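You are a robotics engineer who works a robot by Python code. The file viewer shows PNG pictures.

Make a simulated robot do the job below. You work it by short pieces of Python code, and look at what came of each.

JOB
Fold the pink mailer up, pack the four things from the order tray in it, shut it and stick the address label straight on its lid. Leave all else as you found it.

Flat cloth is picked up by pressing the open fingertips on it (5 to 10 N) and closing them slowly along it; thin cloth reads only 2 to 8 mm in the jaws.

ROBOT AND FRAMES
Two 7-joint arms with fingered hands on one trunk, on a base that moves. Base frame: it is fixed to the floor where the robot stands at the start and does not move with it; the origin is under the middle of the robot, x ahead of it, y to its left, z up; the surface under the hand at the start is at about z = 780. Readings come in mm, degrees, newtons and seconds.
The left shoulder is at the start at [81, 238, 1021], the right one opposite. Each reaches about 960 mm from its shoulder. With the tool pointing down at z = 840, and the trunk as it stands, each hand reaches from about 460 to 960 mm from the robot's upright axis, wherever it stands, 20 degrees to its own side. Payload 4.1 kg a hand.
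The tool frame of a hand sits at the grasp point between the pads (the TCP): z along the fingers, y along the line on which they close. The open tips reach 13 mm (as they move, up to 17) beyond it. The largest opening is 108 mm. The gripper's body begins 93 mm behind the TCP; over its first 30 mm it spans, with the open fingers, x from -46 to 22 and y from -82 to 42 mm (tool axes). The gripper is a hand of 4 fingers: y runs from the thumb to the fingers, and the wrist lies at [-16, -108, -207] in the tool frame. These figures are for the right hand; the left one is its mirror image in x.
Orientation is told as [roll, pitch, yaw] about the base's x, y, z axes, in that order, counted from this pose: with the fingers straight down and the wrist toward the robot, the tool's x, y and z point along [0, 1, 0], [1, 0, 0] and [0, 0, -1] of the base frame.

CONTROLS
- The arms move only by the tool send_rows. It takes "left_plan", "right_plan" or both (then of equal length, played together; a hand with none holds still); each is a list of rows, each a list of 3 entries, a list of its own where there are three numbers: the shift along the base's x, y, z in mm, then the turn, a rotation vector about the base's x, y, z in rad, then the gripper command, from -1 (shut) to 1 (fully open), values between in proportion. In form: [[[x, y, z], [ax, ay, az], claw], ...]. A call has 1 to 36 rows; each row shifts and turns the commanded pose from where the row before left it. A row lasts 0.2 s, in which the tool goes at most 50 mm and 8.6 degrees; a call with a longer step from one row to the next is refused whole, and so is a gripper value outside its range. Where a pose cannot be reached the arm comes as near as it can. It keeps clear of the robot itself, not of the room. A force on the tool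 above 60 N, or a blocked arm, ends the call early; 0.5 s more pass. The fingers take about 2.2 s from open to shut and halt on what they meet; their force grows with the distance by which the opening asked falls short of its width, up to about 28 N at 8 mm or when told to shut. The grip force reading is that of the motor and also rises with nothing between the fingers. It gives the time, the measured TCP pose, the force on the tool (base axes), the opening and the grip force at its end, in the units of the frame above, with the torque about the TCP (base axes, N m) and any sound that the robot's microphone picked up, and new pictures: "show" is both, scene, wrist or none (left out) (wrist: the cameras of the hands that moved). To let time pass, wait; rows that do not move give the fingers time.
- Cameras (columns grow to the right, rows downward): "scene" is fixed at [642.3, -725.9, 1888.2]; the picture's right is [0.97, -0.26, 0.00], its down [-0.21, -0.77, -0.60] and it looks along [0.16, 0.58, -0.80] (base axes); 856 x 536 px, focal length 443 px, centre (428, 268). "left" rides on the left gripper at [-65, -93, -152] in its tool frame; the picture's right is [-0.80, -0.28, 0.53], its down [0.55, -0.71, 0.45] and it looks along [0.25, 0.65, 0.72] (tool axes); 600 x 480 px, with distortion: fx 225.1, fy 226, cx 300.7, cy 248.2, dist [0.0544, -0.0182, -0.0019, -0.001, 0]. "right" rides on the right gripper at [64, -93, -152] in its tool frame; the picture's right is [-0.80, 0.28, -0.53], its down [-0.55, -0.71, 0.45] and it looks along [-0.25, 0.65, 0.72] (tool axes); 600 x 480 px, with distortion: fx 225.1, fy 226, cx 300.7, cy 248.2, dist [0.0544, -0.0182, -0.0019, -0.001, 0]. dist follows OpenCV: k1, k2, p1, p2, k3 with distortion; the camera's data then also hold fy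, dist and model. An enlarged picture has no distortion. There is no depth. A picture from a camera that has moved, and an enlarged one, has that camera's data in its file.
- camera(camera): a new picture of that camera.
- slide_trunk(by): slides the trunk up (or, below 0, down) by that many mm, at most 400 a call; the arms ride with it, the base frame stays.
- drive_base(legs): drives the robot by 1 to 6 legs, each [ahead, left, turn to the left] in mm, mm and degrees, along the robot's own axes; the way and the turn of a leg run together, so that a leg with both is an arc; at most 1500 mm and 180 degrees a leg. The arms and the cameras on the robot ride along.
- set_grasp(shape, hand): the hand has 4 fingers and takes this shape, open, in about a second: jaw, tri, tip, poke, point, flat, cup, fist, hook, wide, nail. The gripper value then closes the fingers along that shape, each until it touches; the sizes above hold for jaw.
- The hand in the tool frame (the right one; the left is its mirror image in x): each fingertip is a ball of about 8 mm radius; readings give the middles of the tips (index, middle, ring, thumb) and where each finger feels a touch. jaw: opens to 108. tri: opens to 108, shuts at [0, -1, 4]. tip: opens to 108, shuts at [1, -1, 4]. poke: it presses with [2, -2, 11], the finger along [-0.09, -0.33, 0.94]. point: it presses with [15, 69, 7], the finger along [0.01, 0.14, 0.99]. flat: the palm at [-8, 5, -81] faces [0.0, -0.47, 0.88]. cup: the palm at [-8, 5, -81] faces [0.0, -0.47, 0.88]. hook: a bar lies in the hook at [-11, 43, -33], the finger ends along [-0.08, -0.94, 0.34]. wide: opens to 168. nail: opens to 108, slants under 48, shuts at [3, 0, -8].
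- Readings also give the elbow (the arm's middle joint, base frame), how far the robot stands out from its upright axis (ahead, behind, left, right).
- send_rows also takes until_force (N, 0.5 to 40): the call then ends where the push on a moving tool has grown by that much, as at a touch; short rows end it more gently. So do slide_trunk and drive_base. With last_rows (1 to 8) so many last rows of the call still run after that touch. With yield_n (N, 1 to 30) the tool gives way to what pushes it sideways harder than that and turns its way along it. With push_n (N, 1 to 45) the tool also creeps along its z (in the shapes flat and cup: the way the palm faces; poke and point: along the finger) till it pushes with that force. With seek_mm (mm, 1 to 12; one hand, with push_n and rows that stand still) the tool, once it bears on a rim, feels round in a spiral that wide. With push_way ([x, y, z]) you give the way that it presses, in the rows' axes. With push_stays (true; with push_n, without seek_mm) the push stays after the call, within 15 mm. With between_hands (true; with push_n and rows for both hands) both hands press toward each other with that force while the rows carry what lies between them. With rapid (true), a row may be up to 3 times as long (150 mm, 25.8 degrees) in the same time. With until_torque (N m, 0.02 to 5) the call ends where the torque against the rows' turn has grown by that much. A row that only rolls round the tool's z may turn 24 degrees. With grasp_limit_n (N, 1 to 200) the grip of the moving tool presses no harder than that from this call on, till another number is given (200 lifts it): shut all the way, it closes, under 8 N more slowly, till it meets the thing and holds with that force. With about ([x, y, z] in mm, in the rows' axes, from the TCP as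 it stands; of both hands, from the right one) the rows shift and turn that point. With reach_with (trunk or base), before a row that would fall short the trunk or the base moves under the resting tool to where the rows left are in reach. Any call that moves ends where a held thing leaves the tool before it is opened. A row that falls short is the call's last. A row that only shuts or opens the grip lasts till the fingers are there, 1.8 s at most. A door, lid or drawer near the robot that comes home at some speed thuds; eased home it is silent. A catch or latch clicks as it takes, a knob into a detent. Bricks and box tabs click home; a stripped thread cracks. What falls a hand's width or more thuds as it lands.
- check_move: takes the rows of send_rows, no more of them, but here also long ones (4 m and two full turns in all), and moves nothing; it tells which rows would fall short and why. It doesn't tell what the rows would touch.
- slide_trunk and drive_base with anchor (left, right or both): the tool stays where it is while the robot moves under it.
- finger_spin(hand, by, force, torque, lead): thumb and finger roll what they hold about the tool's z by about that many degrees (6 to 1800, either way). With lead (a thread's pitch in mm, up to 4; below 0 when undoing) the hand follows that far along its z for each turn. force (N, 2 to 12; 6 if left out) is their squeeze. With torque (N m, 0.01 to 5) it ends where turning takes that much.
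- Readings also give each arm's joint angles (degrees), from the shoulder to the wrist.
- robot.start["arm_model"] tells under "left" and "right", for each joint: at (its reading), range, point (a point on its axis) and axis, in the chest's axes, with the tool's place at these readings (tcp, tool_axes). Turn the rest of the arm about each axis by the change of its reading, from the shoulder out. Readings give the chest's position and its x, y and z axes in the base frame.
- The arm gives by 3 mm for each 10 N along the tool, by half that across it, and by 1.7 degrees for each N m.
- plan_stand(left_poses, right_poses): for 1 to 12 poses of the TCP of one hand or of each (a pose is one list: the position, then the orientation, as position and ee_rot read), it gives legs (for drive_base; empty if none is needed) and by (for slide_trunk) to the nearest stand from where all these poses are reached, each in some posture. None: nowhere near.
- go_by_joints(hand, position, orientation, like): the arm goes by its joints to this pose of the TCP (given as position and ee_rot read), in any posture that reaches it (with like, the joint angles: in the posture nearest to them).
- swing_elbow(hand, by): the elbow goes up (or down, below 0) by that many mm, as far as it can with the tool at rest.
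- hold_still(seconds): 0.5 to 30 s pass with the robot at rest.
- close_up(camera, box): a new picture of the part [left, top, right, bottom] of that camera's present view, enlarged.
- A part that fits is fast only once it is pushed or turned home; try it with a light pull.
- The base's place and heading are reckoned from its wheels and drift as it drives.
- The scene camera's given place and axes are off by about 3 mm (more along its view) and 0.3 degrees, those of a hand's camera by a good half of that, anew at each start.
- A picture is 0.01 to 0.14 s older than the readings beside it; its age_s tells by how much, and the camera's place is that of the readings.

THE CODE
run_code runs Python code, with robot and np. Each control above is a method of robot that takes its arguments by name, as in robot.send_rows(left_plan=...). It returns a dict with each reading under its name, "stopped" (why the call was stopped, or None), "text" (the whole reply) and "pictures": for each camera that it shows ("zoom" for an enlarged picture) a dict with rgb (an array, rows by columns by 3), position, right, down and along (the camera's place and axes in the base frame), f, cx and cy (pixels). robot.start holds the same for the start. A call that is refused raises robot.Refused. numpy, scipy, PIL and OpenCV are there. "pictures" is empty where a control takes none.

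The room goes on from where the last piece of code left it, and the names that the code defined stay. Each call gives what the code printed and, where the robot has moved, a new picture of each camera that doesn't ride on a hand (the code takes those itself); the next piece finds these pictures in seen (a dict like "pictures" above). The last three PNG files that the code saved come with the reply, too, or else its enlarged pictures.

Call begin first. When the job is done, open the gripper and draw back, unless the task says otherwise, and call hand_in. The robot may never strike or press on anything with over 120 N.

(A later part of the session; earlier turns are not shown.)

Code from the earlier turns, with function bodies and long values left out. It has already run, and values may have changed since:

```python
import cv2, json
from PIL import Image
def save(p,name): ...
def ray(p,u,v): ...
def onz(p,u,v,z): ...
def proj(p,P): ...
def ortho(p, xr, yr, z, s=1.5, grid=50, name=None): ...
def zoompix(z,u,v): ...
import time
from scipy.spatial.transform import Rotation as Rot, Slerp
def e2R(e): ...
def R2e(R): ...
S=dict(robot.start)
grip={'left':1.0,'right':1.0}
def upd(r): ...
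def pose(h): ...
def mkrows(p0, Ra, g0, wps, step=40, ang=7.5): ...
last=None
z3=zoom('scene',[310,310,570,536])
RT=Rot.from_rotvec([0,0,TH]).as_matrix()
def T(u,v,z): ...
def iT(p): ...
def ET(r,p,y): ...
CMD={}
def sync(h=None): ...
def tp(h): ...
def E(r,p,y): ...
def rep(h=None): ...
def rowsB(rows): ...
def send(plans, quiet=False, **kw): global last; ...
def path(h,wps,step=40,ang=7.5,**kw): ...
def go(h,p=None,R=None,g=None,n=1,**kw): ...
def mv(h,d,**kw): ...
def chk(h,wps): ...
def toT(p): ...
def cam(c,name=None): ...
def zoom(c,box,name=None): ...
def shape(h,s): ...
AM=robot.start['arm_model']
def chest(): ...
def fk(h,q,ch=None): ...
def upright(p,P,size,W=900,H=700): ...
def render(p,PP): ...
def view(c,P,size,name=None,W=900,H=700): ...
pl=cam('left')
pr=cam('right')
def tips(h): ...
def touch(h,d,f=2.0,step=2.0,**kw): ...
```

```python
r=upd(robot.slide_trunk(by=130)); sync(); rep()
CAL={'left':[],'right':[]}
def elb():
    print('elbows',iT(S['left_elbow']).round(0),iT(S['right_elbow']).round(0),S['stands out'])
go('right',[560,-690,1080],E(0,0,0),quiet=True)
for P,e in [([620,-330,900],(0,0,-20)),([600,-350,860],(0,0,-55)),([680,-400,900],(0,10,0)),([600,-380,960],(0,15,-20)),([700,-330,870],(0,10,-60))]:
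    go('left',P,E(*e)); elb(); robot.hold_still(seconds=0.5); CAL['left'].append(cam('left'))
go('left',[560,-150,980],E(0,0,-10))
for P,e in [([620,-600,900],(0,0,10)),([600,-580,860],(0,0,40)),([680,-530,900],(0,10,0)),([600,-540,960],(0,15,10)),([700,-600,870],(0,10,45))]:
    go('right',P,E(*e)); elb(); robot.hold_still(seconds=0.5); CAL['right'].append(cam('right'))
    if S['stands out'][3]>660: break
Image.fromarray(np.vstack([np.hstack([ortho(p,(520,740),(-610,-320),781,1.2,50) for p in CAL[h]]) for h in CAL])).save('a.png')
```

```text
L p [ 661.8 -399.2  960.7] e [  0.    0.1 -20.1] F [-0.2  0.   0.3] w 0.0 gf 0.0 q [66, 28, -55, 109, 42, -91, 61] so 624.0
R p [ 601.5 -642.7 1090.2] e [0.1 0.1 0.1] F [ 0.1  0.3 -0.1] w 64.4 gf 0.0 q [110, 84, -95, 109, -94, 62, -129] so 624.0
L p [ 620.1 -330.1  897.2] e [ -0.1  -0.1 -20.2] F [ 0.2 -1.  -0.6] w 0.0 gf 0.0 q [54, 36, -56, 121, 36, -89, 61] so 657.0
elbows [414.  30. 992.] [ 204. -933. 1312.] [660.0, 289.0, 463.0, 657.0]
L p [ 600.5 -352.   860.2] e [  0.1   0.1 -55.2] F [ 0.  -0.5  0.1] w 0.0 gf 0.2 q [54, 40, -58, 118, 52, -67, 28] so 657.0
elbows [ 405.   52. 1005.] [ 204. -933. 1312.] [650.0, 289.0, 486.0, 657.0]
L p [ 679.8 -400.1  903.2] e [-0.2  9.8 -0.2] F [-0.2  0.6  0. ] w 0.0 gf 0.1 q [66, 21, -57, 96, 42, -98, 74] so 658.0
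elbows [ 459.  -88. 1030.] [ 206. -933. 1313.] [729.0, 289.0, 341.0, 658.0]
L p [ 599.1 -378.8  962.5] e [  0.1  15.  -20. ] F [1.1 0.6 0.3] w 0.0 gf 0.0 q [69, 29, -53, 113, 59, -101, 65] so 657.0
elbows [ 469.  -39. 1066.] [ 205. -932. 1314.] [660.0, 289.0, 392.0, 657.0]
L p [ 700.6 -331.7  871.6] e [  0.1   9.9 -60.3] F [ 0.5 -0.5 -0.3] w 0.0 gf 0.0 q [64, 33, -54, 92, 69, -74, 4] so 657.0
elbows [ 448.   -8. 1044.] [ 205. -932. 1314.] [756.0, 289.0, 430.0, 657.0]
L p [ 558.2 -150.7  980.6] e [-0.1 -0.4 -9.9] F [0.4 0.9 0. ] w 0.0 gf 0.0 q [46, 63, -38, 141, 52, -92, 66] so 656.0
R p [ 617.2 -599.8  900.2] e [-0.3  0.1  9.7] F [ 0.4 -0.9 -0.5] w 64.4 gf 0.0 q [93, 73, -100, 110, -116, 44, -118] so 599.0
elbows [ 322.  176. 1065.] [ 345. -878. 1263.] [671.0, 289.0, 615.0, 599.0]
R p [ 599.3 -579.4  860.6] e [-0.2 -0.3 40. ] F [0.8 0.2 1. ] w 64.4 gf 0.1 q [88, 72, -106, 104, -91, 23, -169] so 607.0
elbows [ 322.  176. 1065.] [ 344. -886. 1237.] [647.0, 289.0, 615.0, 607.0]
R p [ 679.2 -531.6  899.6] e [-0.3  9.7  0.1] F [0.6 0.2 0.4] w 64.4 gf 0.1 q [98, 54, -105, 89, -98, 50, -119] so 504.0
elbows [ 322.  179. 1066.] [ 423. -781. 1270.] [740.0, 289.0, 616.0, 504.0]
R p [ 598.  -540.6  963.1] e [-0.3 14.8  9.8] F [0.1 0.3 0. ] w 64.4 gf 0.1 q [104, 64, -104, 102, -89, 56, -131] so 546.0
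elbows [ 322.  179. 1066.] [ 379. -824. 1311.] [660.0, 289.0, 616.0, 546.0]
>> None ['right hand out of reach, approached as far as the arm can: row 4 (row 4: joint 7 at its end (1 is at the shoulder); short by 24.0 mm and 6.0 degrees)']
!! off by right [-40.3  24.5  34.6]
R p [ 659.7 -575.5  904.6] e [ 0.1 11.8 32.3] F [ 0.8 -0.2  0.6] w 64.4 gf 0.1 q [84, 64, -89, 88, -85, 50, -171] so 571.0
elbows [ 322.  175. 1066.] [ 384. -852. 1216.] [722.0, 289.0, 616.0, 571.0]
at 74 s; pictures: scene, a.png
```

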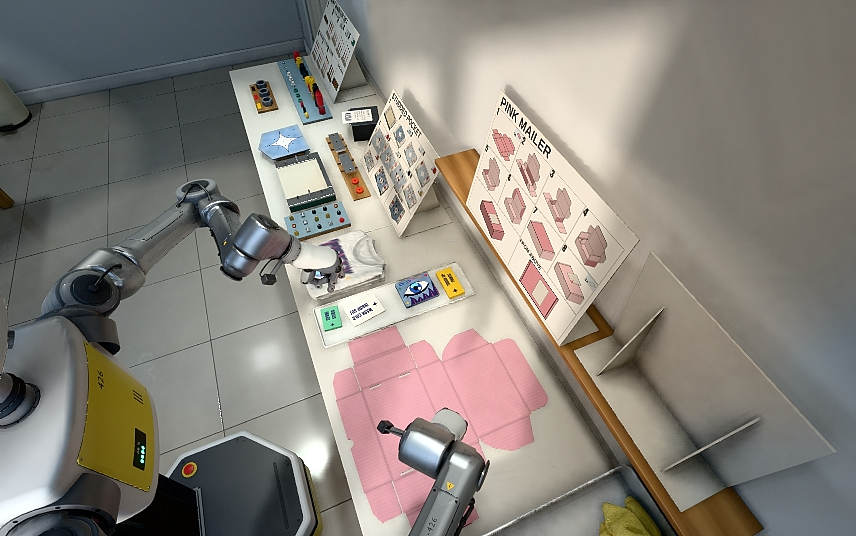

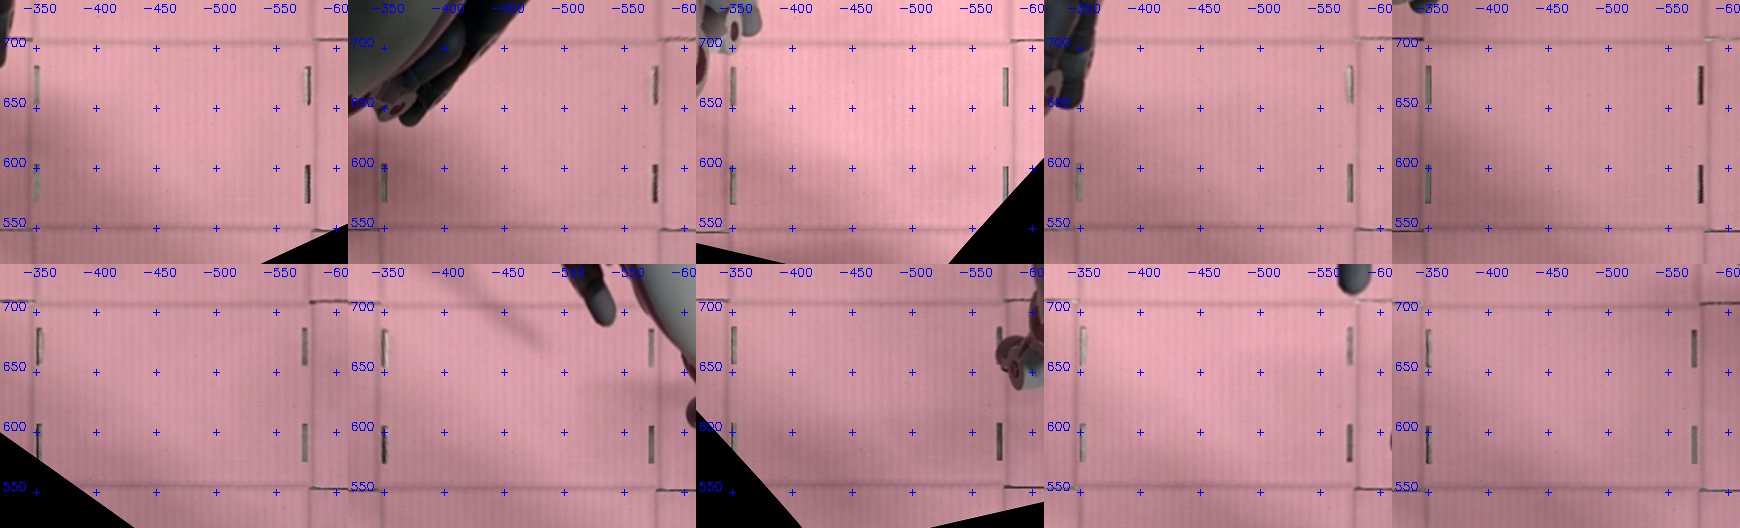

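```python
from scipy.optimize import least_squares
sync('right')
go('right',[600,-620,950],E(0,0,5))
r=upd(robot.swing_elbow(hand='right',by=-170)); sync('right'); rep('right'); elb()
def slotc(p,u,v,R=26):
    s=4; im=ortho(p,(u-R,u+R),(v-9,v+9),781,s,0).astype(float)
    a=(im[...,0]-im[...,1])/(im[...,0]+10)
    bg=np.median(a); w=np.clip((bg-a)/bg-0.3,0,0.3)
    if w[:4].sum()+w[-4:].sum()+w[:,:3].sum()+w[:,-3:].sum()>0 or w.sum()<50 or im.min()<1: return None
    vv,uu=np.mgrid[:w.shape[0],:w.shape[1]]
    return np.array([u+R-(vv*w).sum()/w.sum()/s, v+9-(uu*w).sum()/w.sum()/s,781])
obs=[]
SL=[(670,-351),(588,-351),(670,-575),(588,-575)]
for h in CAL:
    for p in CAL[h]:
        for k,(u,v) in enumerate(SL):
            c=slotc(p,u,v)
            if c is not None: obs.append((h,p,k,proj(p,c))); print(h,k,c)
def corr(p,x):
    q=dict(p); A=np.array([p['right'],p['down'],p['along']]).T
    q['position']=p['position']+A@x[:3]; A2=A@Rot.from_rotvec(np.radians(x[3:6])).as_matrix()
    q['right'],q['down'],q['along']=A2.T; return q
def res(x):
    r=[]
    for h,p,k,uv in obs:
        q=corr(p,x[:6] if h=='left' else x[6:12]); P=np.array([x[12+2*k],x[13+2*k],x[20]])
        r+=list((proj(q,P)-uv)/0.4)
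    r+=list(x[:3]/1.5)+list(x[3:6]/0.2)+list(x[6:9]/1.5)+list(x[9:12]/0.2)+[(x[20]-780.5)/1]
    return np.array(r)
sol=least_squares(res,np.r_[np.zeros(12),np.array(SL).ravel(),781],loss='soft_l1'); print(sol.x, np.std(sol.fun))
```

```text
R p [ 603.6 -619.1  948. ] e [ 0.1 -0.1  5. ] F [-0.   0.5  0.1] w 64.4 gf 0.1 q [89, 79, -89, 114, -112, 53, -120] so 623.0
R p [ 603.7 -619.2  949.5] e [0.1 0.  5.1] F [-0.2  0.3 -0.1] w 64.4 gf 0.0 q [49, 68, -34, 114, -120, 78, -136] so 634.0
elbows [ 320.  179. 1069.] [ 306. -915. 1100.] [657.0, 289.0, 616.0, 634.0]
left 0 [ 668.52 -350.16  781.  ]
left 1 [ 586.63 -350.05  781.  ]
left 2 [ 668.5 -575.   781. ]
left 3 [ 584.52 -575.17  781.  ]
left 1 [ 586.41 -349.34  781.  ]
left 1 [ 585.9  -350.97  781.  ]
left 2 [ 667.6  -577.19  781.  ]
left 1 [ 587.23 -348.96  781.  ]
left 2 [ 669.87 -574.14  781.  ]
left 3 [ 586.68 -574.16  781.  ]
left 0 [ 668.25 -349.63  781.  ]
left 1 [ 587.06 -349.36  781.  ]
right 0 [ 670.77 -352.95  781.  ]
right 2 [ 671.78 -573.43  781.  ]
right 3 [ 590.79 -573.4   781.  ]
right 0 [ 668.86 -351.41  781.  ]
right 1 [ 594.18 -351.53  781.  ]
right 3 [ 588.03 -572.5   781.  ]
right 0 [ 671.91 -351.65  781.  ]
right 3 [ 588.81 -572.18  781.  ]
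right 0 [ 671.45 -352.43  781.  ]
right 1 [ 591.1 -352.4  781. ]
right 2 [ 673.36 -573.94  781.  ]
right 0 [ 670.06 -350.95  781.  ]
right 1 [ 589.95 -351.    781.  ]
right 2 [ 667.88 -571.48  781.  ]
right 3 [ 589.21 -571.56  781.  ]
[  -0.34   -0.24    4.99    0.13    0.11    0.02    1.56    1.26   -1.53    0.02   -0.29   -0.03  669.84 -351.31  589.48 -351.18  670.48 -574.25
  587.69 -573.69  780.46] 1.9318238385147284
at 77 s; pictures: scene
```

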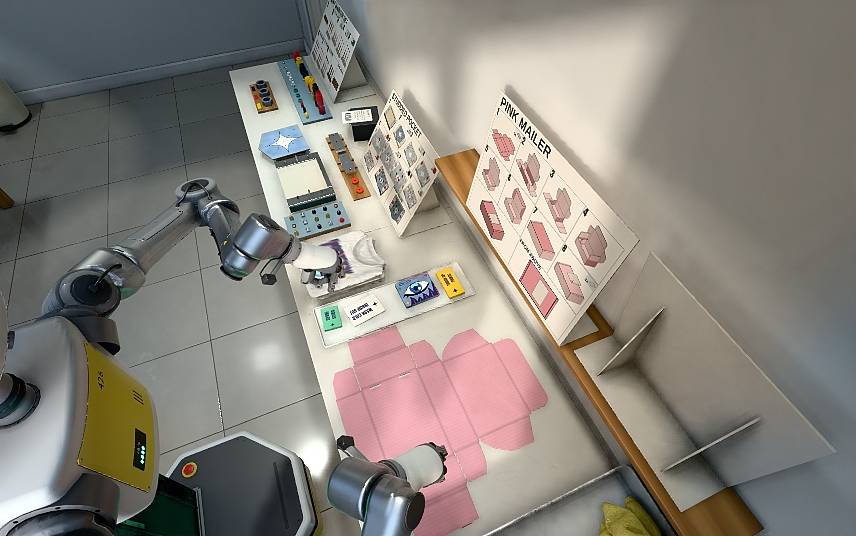

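```python
CORR={'left':sol.x[:6]*0.85,'right':sol.x[6:12].copy(),'scene':np.zeros(6)}
def cam(c,name=None):
    p=corr(toT(robot.camera(camera=c)['pictures'][c]),CORR[c])
    if name: save(p,name)
    return p
def zoom(c,box,name=None):
    p=corr(toT(robot.close_up(camera=c,box=[int(b) for b in box])['pictures']['zoom']),CORR[c])
    if name: save(p,name)
    return p
zs=toT(z3); SLm=sol.x[12:20].reshape(4,2); so=[]
for k,(u,v) in enumerate(SLm):
    c=slotc(zs,u-7,v+3.5,24); print(c)
    if c is not None: so.append((k,proj(zs,c)))
s2=least_squares(lambda x: np.r_[np.concatenate([(proj(corr(zs,x),[*SLm[k],780.5])-uv)/0.7 for k,uv in so]),x[:3]/3,x[3:]/0.3],np.zeros(6)); print(s2.x,s2.fun)
CORR['scene']=s2.x
def ik(h,P,R,q0,ch=None,it=60,elbow=None):
    lim=np.array(AM[h]['range']); q=np.array(q0,float); ch=ch or chest()
    for k in range(it):
        p,Rr,pts,ax=fk(h,q,ch)
        e=np.r_[P-p,200*Rot.from_matrix(R@Rr.T).as_rotvec()]
        if np.linalg.norm(e)<0.3: break
        J=np.vstack([np.cross(ax,p-pts).T,200*ax.T])
        dq=np.degrees(J.T@np.linalg.solve(J@J.T+300*np.eye(6),e)); dq*=min(1,20/np.abs(dq).max())
        q=np.clip(q+dq,lim[:,0]+1,lim[:,1]-1)
    return q,np.linalg.norm(e),pts
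rng=np.random.default_rng(0)
def iks(h,P,R,n=30,ch=None):
    lim=np.array(AM[h]['range']); out=[]
    for i in range(n):
        q,e,pts=ik(h,np.array(P,float),R,rng.uniform(lim[:,0],lim[:,1]),ch)
        if e<1: out.append((np.minimum(q-lim[:,0],lim[:,1]-q).min(),q,pts[3]))
    out.sort(key=lambda t:-t[0]); return out
t=time.time()
for m,q,el in iks('right',[600,-600,850],E(0,0,40),30): print(round(m),q.round(0),el.round(0))
print(time.time()-t)
```

```text
None
None
[ 664.28 -568.79  781.  ]
[ 583.83 -568.8   781.  ]
[ 1.25 -0.08 -1.65 -0.11  0.27 -0.07] [ 1.68 -0.34 -1.55  0.33  0.42 -0.03 -0.55 -0.38  0.89 -0.22]
21 [ 68.  76. -90. 123.  51. -34.  42.] [ 311. -920. 1175.]
12 [  23.   18.   -2.  120.   39. -103.  -11.] [ 272. -708.  832.]
11 [  25.   16.   17.  105. -141.  104.  146.] [ 280. -702.  834.]
9 [ 101.   69. -138.  115.    3.   -9.   99.] [ 355. -865. 1283.]
8 [ 101.   69. -139.  114.   -1.   -8.  103.] [ 356. -862. 1286.]
5 [ 102.   68. -135.  103.  -62.    5.  167.] [ 363. -855. 1289.]
4 [ 115.   55. -143.  108. -154.    3.  -86.] [ 396. -772. 1352.]
1 [ 114.   -5.  146.  102.  -62.  -74. -122.] [ 443. -433. 1261.]
1 [ 114.   -5.  146.  102.  -62.  -74. -122.] [ 443. -433. 1261.]
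1 [108. -16. 146. 122. 132.  86.  44.] [ 427. -387. 1198.]
1.3925457000732422
at 77 s; pictures: none, as the robot has not moved
```

```python
go('right',[600,-560,1060],E(0,0,0))
Pt=np.array([600,-560,1060.]); Rt=E(0,0,0)
q1,e,pts=ik('right',Pt,Rt,[55,60,-45,120,60,-80,55]); print(q1,e,pts[3])
q0=np.array(S['right_joint angles'])
for s in np.linspace(0,1,9):
    p,R,pts,_=fk('right',q0+(q1-q0)*s); print(p.round(0),R2e(R).round(0),pts[3].round(0),pts[5].round(0))
```

```text
!! off by right [-1.6 -5.2 -2.8]
R p [ 598.4 -565.2 1057.2] e [ 0.2 -0.2  0.3] F [ 0.6 -0.2 -0.6] w 64.4 gf 0.0 q [66, 62, -35, 113, -116, 96, -126] so 590.0
[ 64.41  61.47 -43.64 132.63  60.18 -98.17  75.11] 0.0054790300723643 [ 371.72 -870.47 1137.21]
[ 597. -566. 1059.] [ 0. -0.  0.] [ 370. -873. 1151.] [ 488. -583. 1266.]
[ 533. -431. 1111.] [40. 11.  3.] [ 371. -872. 1150.] [ 464. -581. 1277.]
[ 473. -359. 1227.] [84. 33. 17.] [ 371. -872. 1148.] [ 449. -583. 1291.]
[ 473. -360. 1353.] [149.  47.  59.] [ 371. -872. 1146.] [ 444. -587. 1304.]
[ 541. -405. 1419.] [-150.   26.   98.] [ 371. -872. 1144.] [ 447. -592. 1312.]
[ 630. -456. 1392.] [-111.  -11.  103.] [ 371. -871. 1143.] [ 458. -594. 1314.]
[ 683. -494. 1290.] [-65. -37.  75.] [ 372. -871. 1141.] [ 471. -592. 1307.]
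[ 670. -523. 1164.] [-14. -29.  29.] [ 372. -871. 1139.] [ 484. -586. 1291.]
[ 600. -560. 1060.] [-0. -0. -0.] [ 372. -870. 1137.] [ 492. -576. 1267.]
at 79 s; pictures: scene
```

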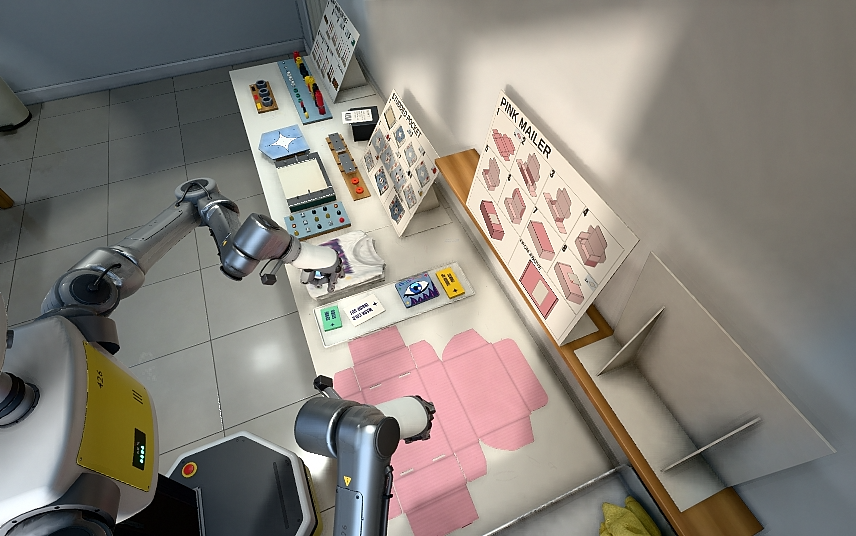

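```python
def gj(h,P,R,like=None):
    kw={} if like is None else dict(like=[float(x) for x in like])
    r=upd(robot.go_by_joints(hand=h,position=(RT@np.array(P,float)).tolist(),orientation=R2e(RT@R).tolist(),**kw))
    sync(h); print(r['stopped']); rep(h); elb(); return r
try: gj('right',Pt,Rt,q1)
except robot.Refused as e: print(e)
```

```text
None
R p [ 599.9 -559.  1059.3] e [ 0.2 -0.1 -0.1] F [-0.3  0.6 -0.7] w 64.4 gf 0.1 q [64, 62, -43, 133, 60, -98, 75] so 584.0
elbows [ 320.  179. 1069.] [ 367. -872. 1139.] [654.0, 289.0, 617.0, 584.0]
at 84 s; pictures: scene
```

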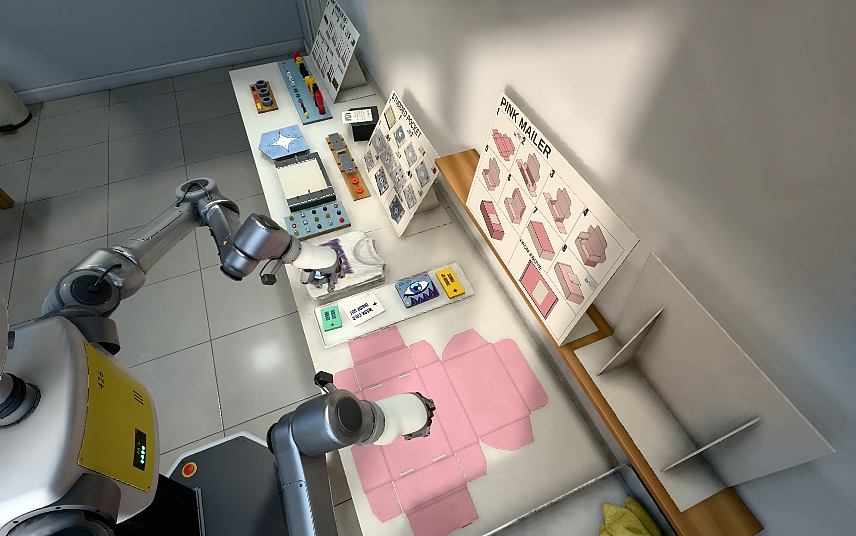

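```python
go('right',[500,-600,900],E(0,-5,10),g=-0.25)
path('left',[([640,-380,900],E(0,0,-65),None),([650,-400,805],E(0,0,-70),None)]); elb()
def press(h,f=15,n=8,way=(0,0,-1),stay=True):
    r=send({h:[[[0,0,0],[0,0,0],grip[h]] for i in range(n)]},push_n=f,push_way=(RT@np.array(way,float)).tolist(),push_stays=stay); return r
touch('left',[0,0,-15],3); press('left',15); print(tips('left')[0])
def at(h,k,P,R):
    # TCP so that tip k lies at P
    return np.array(P,float)-R@np.array(S[h+'_fingertips'][k])
R=E(0,-5,0)
go('right',at('right',3,[472,-540,805],R),R); print(tips('right')); elb()
touch('right',[0,0,-20],2.5); print(tips('right'))
view('left',tips('right')[3]+[15,0,0],130,'a.png'); view('right',tips('right')[3]+[15,0,0],130,'b.png');
```

```text
>> None ['right hand out of reach, approached as far as the arm can: row 5 (row 5: joint 4, 6 at its end (1 is at the shoulder); short by 38.0 mm and 2.0 degrees)']
!! off by right [24.8  6.8 27.9]
R p [ 524.8 -593.2  927.9] e [ 0.  -3.9  8.1] F [-0.1  0.3 -0.1] w 39.6 gf 0.0 q [23, 26, -13, 144, 24, -115, 33] so 465.0
L p [ 650.9 -398.6  805.6] e [ -0.2   0.1 -70.1] F [ 0.1 -0.  -0.6] w 0.0 gf 0.1 q [57, 30, -59, 98, 64, -60, 0] so 466.0
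elbows [426. -11. 988.] [ 265. -754.  841.] [696.0, 289.0, 423.0, 466.0]
>> stopped in row 8 (left hand): the force on the tool changed by as much as was asked; the commanded pose now lies on the row's line, as far along as the tool got ["stopped in row 8 (left hand): the force on the tool changed by as much as was asked; the commanded pose now lies on the row's line, as far along as the tool got"]
L p [ 648.9 -399.8  794.4] e [ -0.1   0.  -70.1] F [0.3 0.6 0.7] w 0.0 gf 0.1 q [56, 30, -60, 97, 63, -59, 0] so 466.0
>> None ['left_touch: [[-5.9, 2.1, 11.2], -, -, -]']
L p [ 651.  -401.1  794.4] e [ -0.1  -0.4 -70.2] F [-1.8  0.  14.9] w 0.0 gf 0.1 q [56, 30, -59, 96, 63, -58, 0] so 466.0
[ 646.95 -400.3   792.29]
>> None ['left_touch: [[-6.0, 2.9, 10.3], -, -, -]']
!! off by right [25.8  6.  27.5]
R p [ 527.9 -533.2  825.6] e [-0.1 -3.8 -1.9] F [-0.3 -0.1 -0.6] w 39.6 gf 0.0 q [15, 20, -32, 134, -2, -104, 41] so 422.0
[[ 555.59 -533.12  834.85]
 [ 519.98 -541.67  876.02]
 [ 515.09 -559.71  884.79]
 [ 497.95 -533.01  833.13]]
elbows [425. -15. 981.] [ 212. -706.  800.] [695.0, 289.0, 421.0, 422.0]
>> None ['left_touch: [[-5.0, 4.3, 10.6], -, -, -]']
!! off by right [24.1  6.1 29.3]
R p [ 526.2 -533.1  807.4] e [-0.1 -3.8 -1.8] F [ 0.6  0.1 -0.7] w 39.6 gf 0.0 q [13, 20, -33, 132, -3, -100, 41] so 426.0
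[[ 553.89 -532.94  816.65]
 [ 518.3  -541.55  857.82]
 [ 513.44 -559.59  866.59]
 [ 496.25 -532.93  814.93]]
at 97 s; pictures: scene, a.png, b.png
```

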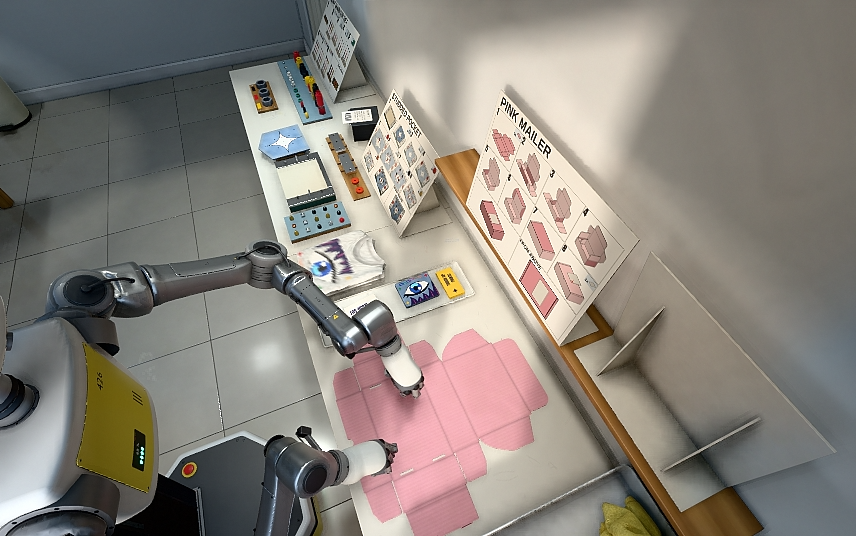

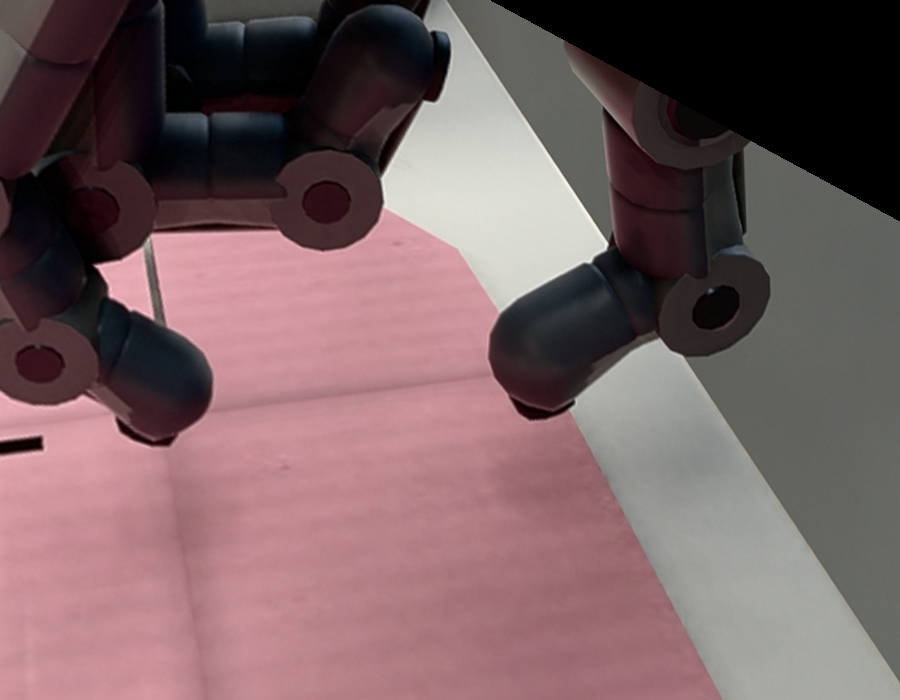

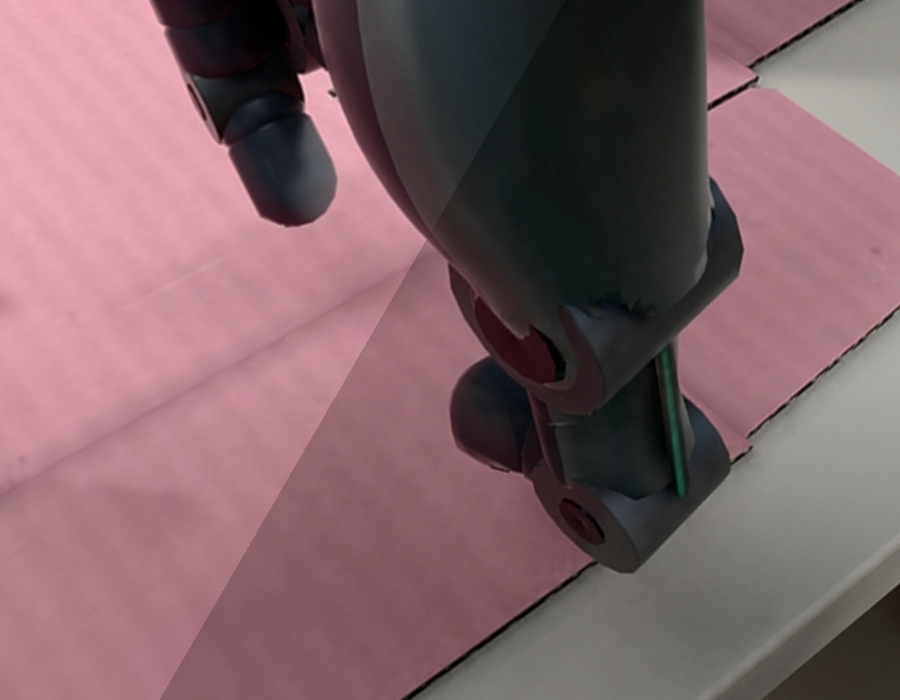

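```python
class Short(Exception): pass
def send(plans,quiet=False,**kw):
    global last
    n=max(len(v) for v in plans.values())
    for h in plans:
        while len(plans[h])<n: plans[h].append([[0,0,0],[0,0,0],plans[h][-1][2]])
    for i in range(0,n,36):
        r=upd(robot.send_rows(**{h+'_plan':rowsB(v[i:i+36]) for h,v in plans.items()},**kw)); last=r
        for h,v in plans.items():
            grip[h]=v[i:i+36][-1][2]
            p,R=CMD[h]
            for a,b,c in v[i:i+36]: p=p+np.array(a); R=Rot.from_rotvec(b).as_matrix()@R
            CMD[h]=(p,R)
        extra=[l[:150] for l in r['text'].split('\n') if not l.startswith(('time','left_','right_','trunk travel','robot x','stands out','chest ')) and 'joints allow' not in l]
        if extra: print('>>',extra)
        short=any(('out of reach' in l or 'short by' in l) for l in r['text'].split('\n'))
        if r['stopped'] or short or 'push_n' in kw or 'yield_n' in kw:
            for h in plans: sync(h)
        else:
            for h in plans:
                e=np.linalg.norm(tp(h)[0]-CMD[h][0])
                if e>6: print('!! off by',h,(tp(h)[0]-CMD[h][0]).round(1))
        if short or (r['stopped'] and 'until_force' not in kw and 'until_torque' not in kw):
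            rep(); raise Short(r['stopped'] or 'short')
        if r['stopped']: break
    if not quiet:
        for h in plans:
            rep(h)
            t=[l for l in r['text'].split('\n') if l.startswith(h+'_touch')]
            if t: print('   ',t[0])
    return r
def swing(h,by):
    r=upd(robot.swing_elbow(hand=h,by=by)); rep(h); elb()
sync()
mv('left',[0,0,90]); go('right',[580,-600,900]); swing('right',200)
chk('right',[([500,-760,1000],E(0,0,-60),None),([380,-800,1000],E(0,0,-110),None)])
```

```text
L p [ 647.5 -398.4  878.1] e [ -0.1   0.1 -70. ] F [-0.4 -0.4  0. ] w 0.0 gf 0.0 q [61, 32, -56, 102, 68, -65, 4] so 426.0
R p [ 578.3 -600.8  900. ] e [-0.  -4.  -1.7] F [-0.2 -0.8  0.2] w 39.6 gf 0.1 q [24, 24, -17, 133, 13, -109, 36] so 452.0
R p [ 578.3 -601.3  899.9] e [-0.2 -4.  -1.8] F [-0.6  0.3 -0.6] w 39.6 gf 0.1 q [42, 64, -52, 137, 31, -85, 78] so 621.0
elbows [ 442.   -5. 1024.] [ 296. -908. 1045.] [695.0, 289.0, 427.0, 621.0]
right hand would fall short: row 2 (row 2: joint 4, 6 at its end (1 is at the shoulder); short by 120.0 mm and 48.0 degrees; another posture of the arm reaches the last pose; with reach_with the robot looks for a place from which the rows are in reach)
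right
at 102 s; pictures: scene
```

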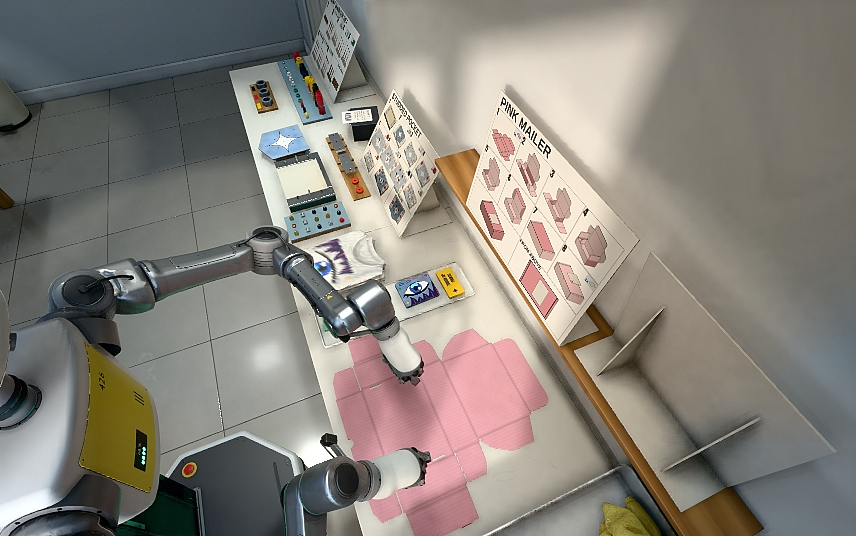

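```python
wp=[([520,-680,960],E(0,20,0),None),([420,-760,1000],E(0,45,-10),None)]
r=chk('right',wp)
if 'every row' in r['text']:
    path('right',wp); elb(); p=cam('right','a.png'); ortho(p,(-900,500),(-1200,200),0,0.6,100,'b.png')
```

```text
every row is in reach
right 
R p [ 421.  -761.5  998.7] e [ 0.6 45.  -9.3] F [-0.2 -0.6 -0.5] w 39.6 gf 0.2 q [47, 94, -36, 127, 109, -96, 57] so 683.0
elbows [ 441.   -3. 1022.] [ 191. -964. 1214.] [695.0, 289.0, 427.0, 683.0]
at 104 s; pictures: scene, a.png, b.png
```

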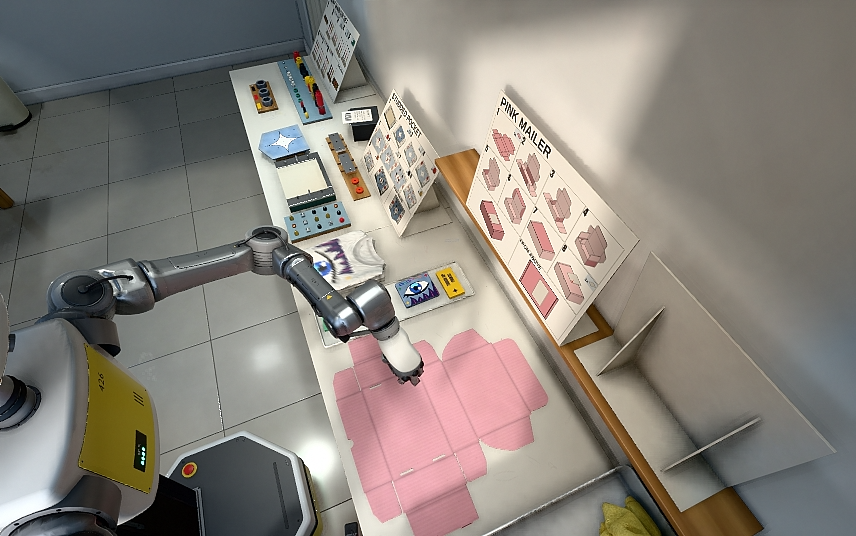

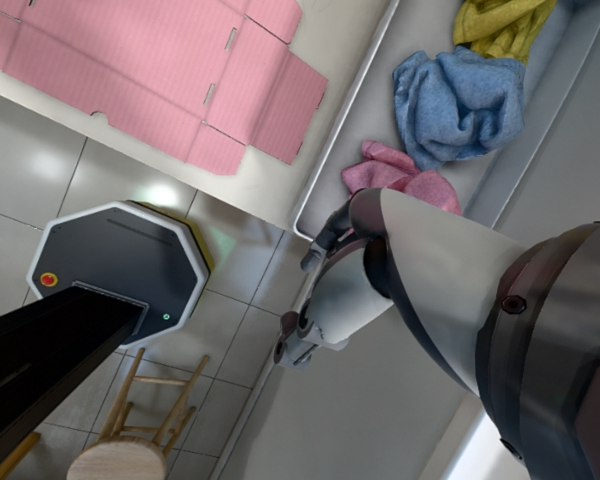

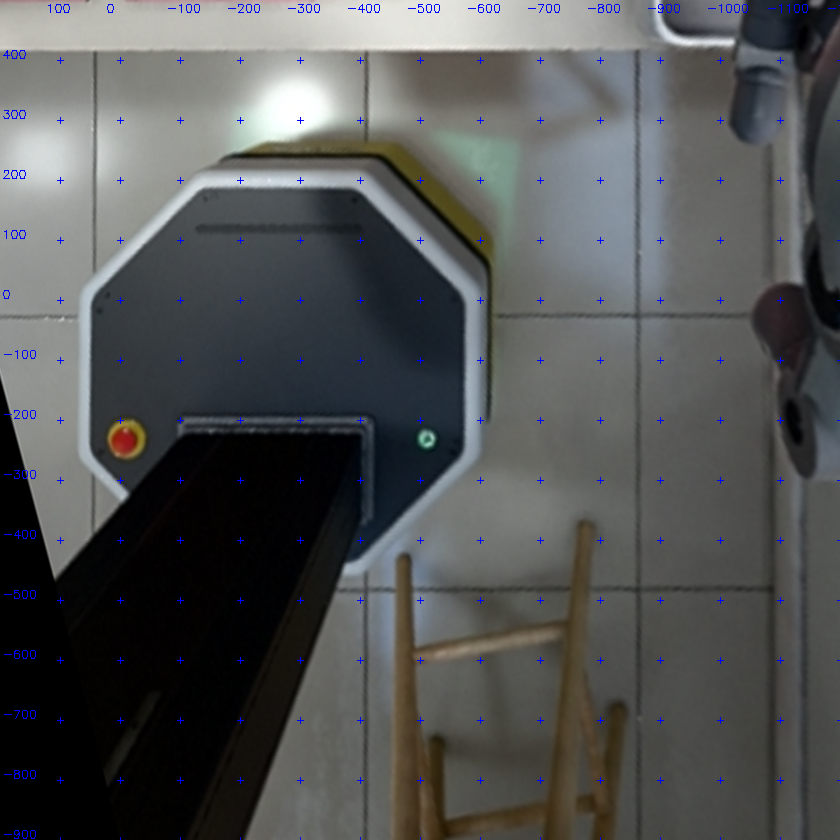

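```python
path('right',[([520,-680,960],E(0,20,0),None),([600,-600,920],E(0,0,0),None)])
r=upd(robot.drive_base(legs=[[-85,10,0]])); sync(); print(r['stopped'],S['robot x, y, heading']); rep(); elb()
go('left',[630,-340,900],E(0,0,-55))
pl=cam('left'); ortho(pl,(430,830),(-760,-260),781,2,50,'a.png');
```

```text
R p [ 600.3 -604.2  921.2] e [-0.1  0.2  0.2] F [-0.  -0.2  0.5] w 39.6 gf 0.0 q [47, 65, -50, 133, 43, -84, 73] so 617.0
None [-24.6, -359.9, 7.4]
L p [ 565.5 -387.1  875.9] e [ -0.3   0.1 -70.1] F [0.5 0.3 0.1] w 0.0 gf 0.0 q [61, 32, -55, 102, 68, -65, 4] so 617.0
R p [ 516.2 -592.4  919.4] e [0.  0.  0.2] F [ 0.7 -0.7 -0.3] w 39.6 gf 0.0 q [47, 65, -50, 133, 42, -84, 73] so 617.0
elbows [ 359.    5. 1023.] [ 225. -895. 1067.] [696.0, 289.0, 427.0, 617.0]
L p [ 630.  -338.2  900.1] e [  0.2  -0.1 -55.2] F [1.8 0.7 0.6] w 0.0 gf 0.1 q [63, 35, -53, 96, 64, -66, 12] so 617.0
at 108 s; pictures: scene, a.png
```

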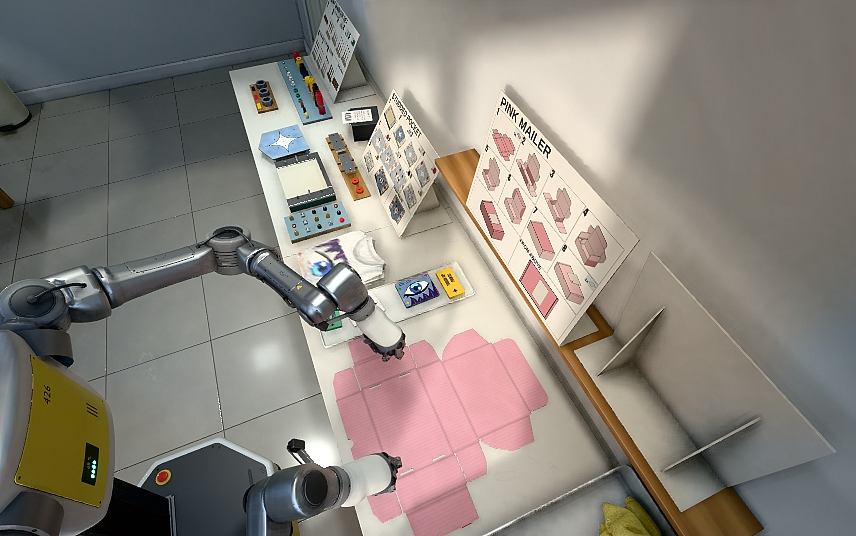

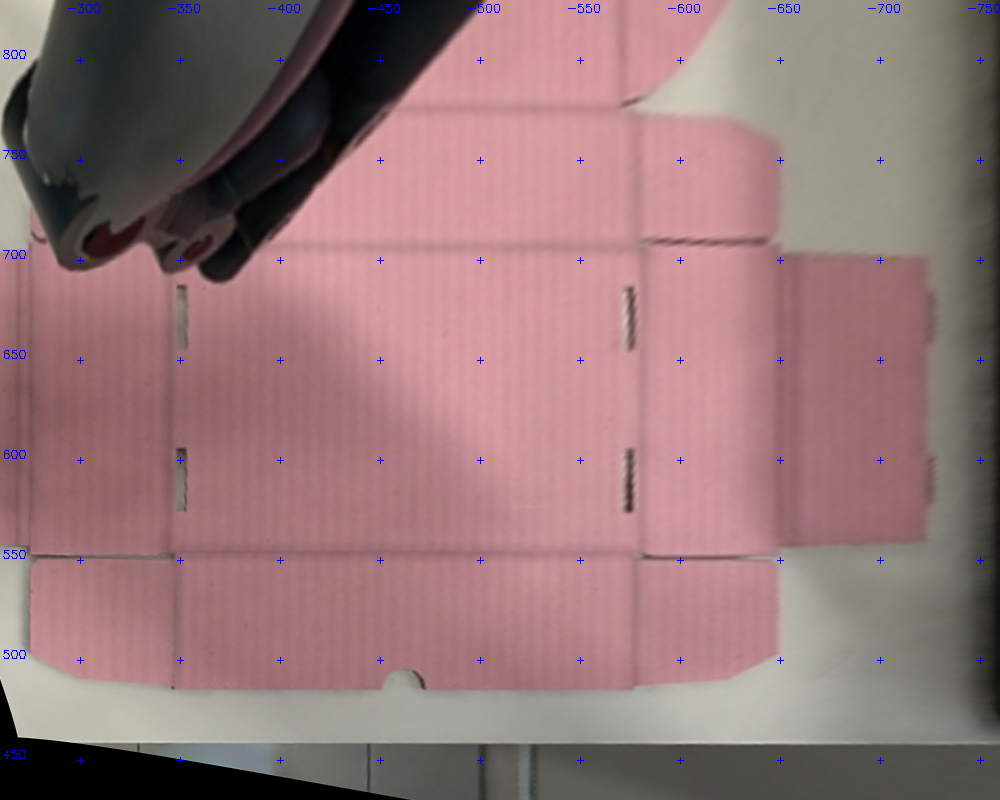

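```python
go('left',[640,-410,803],E(0,0,-70))
touch('left',[0,0,-15],3); press('left',18)
R=E(0,-4,0)
go('right',at('right',3,[473,-545,802],R),R); print(tips('right')); elb()
touch('right',[0,0,-20],2.5,step=1); print(tips('right'))
view('left',tips('right')[3]+[15,0,0],110,'a.png'); view('right',tips('right')[3]+[15,0,0],110,'b.png');
```

```text
L p [ 641.  -412.7  802.3] e [  0.2   0.  -70.1] F [0.2 0.5 0.6] w 0.0 gf 0.1 q [63, 22, -58, 77, 71, -58, -12] so 617.0
>> ["stopped in row 8 (left hand): the force on the tool changed by as much as was asked; the commanded pose now lies on the row's line, as far along as th"]
L p [ 640.7 -410.9  795. ] e [  0.2  -0.1 -70.1] F [0.  0.3 1.6] w 0.0 gf 0.1 q [62, 22, -58, 76, 70, -58, -12] so 617.0
    left_touch: [[-5.9, 4.0, 12.8], -, -, -]
L p [ 640.5 -410.3  793.6] e [  0.3  -0.5 -70.1] F [-0.3 -0.2 16.3] w 0.0 gf 0.1 q [62, 22, -58, 76, 70, -57, -13] so 617.0
    left_touch: [[-5.7, 3.2, 10.3], -, -, -]
R p [ 500.3 -541.9  801. ] e [ 0.  -3.9  0.2] F [ 0.6 -0.1 -0.5] w 39.6 gf 0.0 q [37, 53, -61, 128, 17, -81, 78] so 579.0
[[ 527.89 -540.81  810.3 ]
 [ 492.55 -550.73  851.39]
 [ 488.31 -568.94  860.12]
 [ 471.96 -543.9   807.59]]
elbows [ 365.  -64. 1003.] [ 218. -858.  971.] [769.0, 289.0, 364.0, 579.0]
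>> ["stopped in row 19 (right hand): the force on the tool changed by as much as was asked; the commanded pose now lies on the row's line, as far along as "]
R p [ 501.8 -542.   783.3] e [ 0.  -3.9  0.2] F [-0.9  0.4  0.6] w 39.6 gf 0.1 q [36, 52, -62, 126, 15, -79, 78] so 577.0
    right_touch: [[3.9, 26.3, 0.6], -, -, [4.3, -25.3, 0.7]]
[[ 529.38 -540.51  792.8 ]
 [ 494.05 -550.84  833.69]
 [ 489.81 -569.05  842.42]
 [ 473.46 -544.01  789.89]]
at 120 s; pictures: scene, a.png, b.png
```

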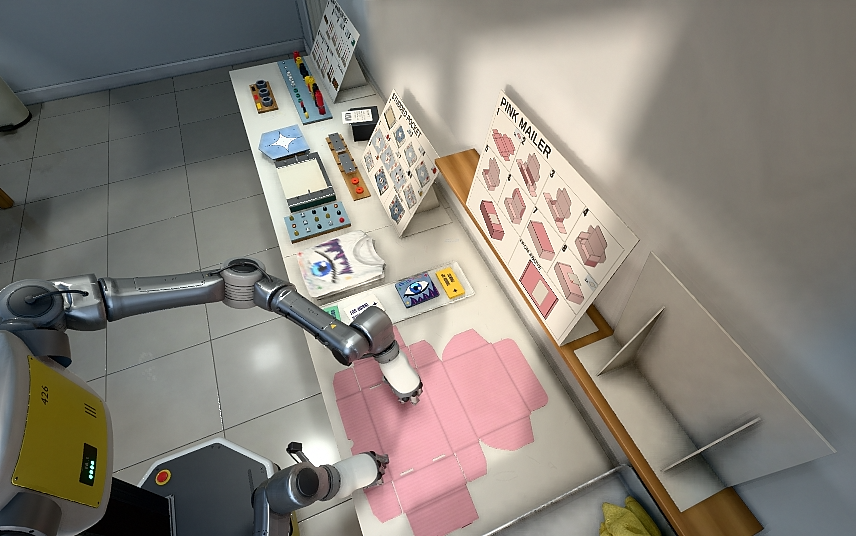

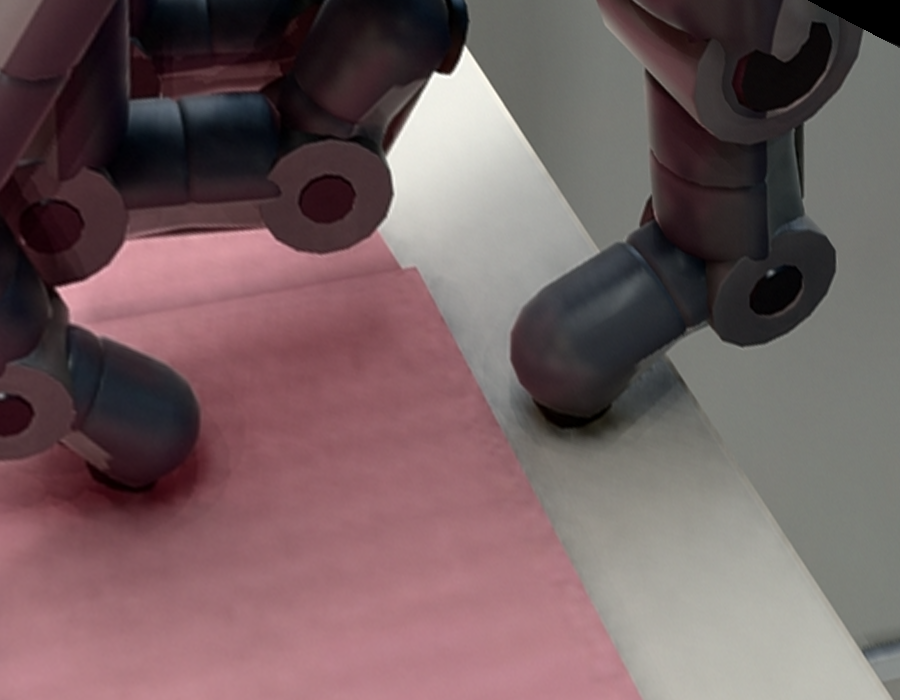

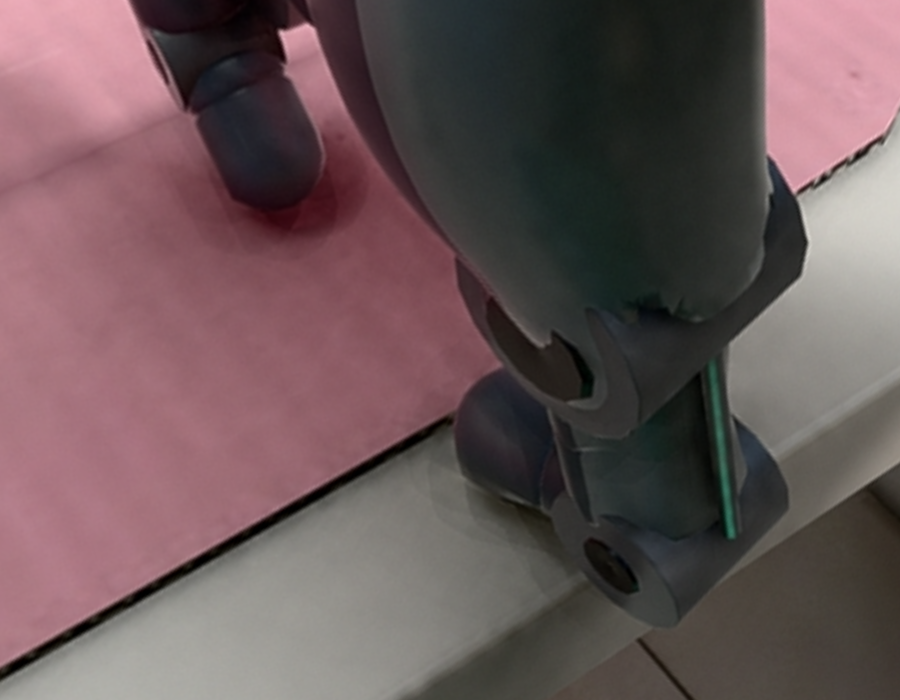

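```python
th=tips('right')[3]; R=E(0,-11,0)
go('right',at('right',3,th+[0,0,0.5],R),R,n=3)
press('right',3,n=4,stay=False); print(tips('right')[3])
DN=(RT@np.array([0,0,-1.])).tolist()
for k in range(4):
    send({'right':[[[1,0,0],[0,0,0],grip['right']] for i in range(4)]},push_n=3,push_way=DN); print(tips('right')[3])
    if abs((RT.T@np.array(S['right_contact_force']))[0])>5: break
view('left',tips('right')[3]+[15,0,0],110,'a.png'); view('right',tips('right')[3]+[15,0,0],110,'b.png');
```

```text
R p [ 500.1 -542.6  786.9] e [ -0.  -11.2  -0.3] F [-0.7  0.7 -0.7] w 40.4 gf 0.1 q [32, 52, -62, 126, 4, -78, 80] so 580.0
R p [ 502.  -543.7  785. ] e [  0.1 -11.2  -0.2] F [-0.5  0.3  5.1] w 40.9 gf 0.1 q [32, 52, -62, 126, 3, -77, 80] so 580.0
    right_touch: [-, -, -, [2.5, -27.0, -1.0]]
[ 473.11 -545.48  787.94]
R p [ 506.1 -543.1  785.3] e [  0.2 -11.2  -0.2] F [-0.8  0.5  4.2] w 41.4 gf 0.1 q [32, 52, -62, 126, 4, -77, 80] so 579.0
    right_touch: [-, -, -, [4.0, -26.0, 1.5]]
[ 475.78 -543.63  788.38]
R p [ 508.7 -543.5  786.6] e [  0.2 -11.2  -0.3] F [-3.9  1.8  4.5] w 41.9 gf 0.1 q [33, 52, -62, 125, 4, -77, 80] so 578.0
    right_touch: [-, -, -, [-1.0, -26.2, 1.2]]
[ 477.8  -544.05  789.34]
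R p [ 511.4 -545.6  785.6] e [  0.2 -11.1  -0.3] F [-7.2 -1.1  3.5] w 42.4 gf 0.2 q [33, 52, -62, 125, 5, -76, 80] so 578.0
    right_touch: [-, -, -, [-1.5, -25.6, 0.9]]
[ 480.45 -546.13  788.4 ]
at 126 s; pictures: scene, a.png, b.png
```

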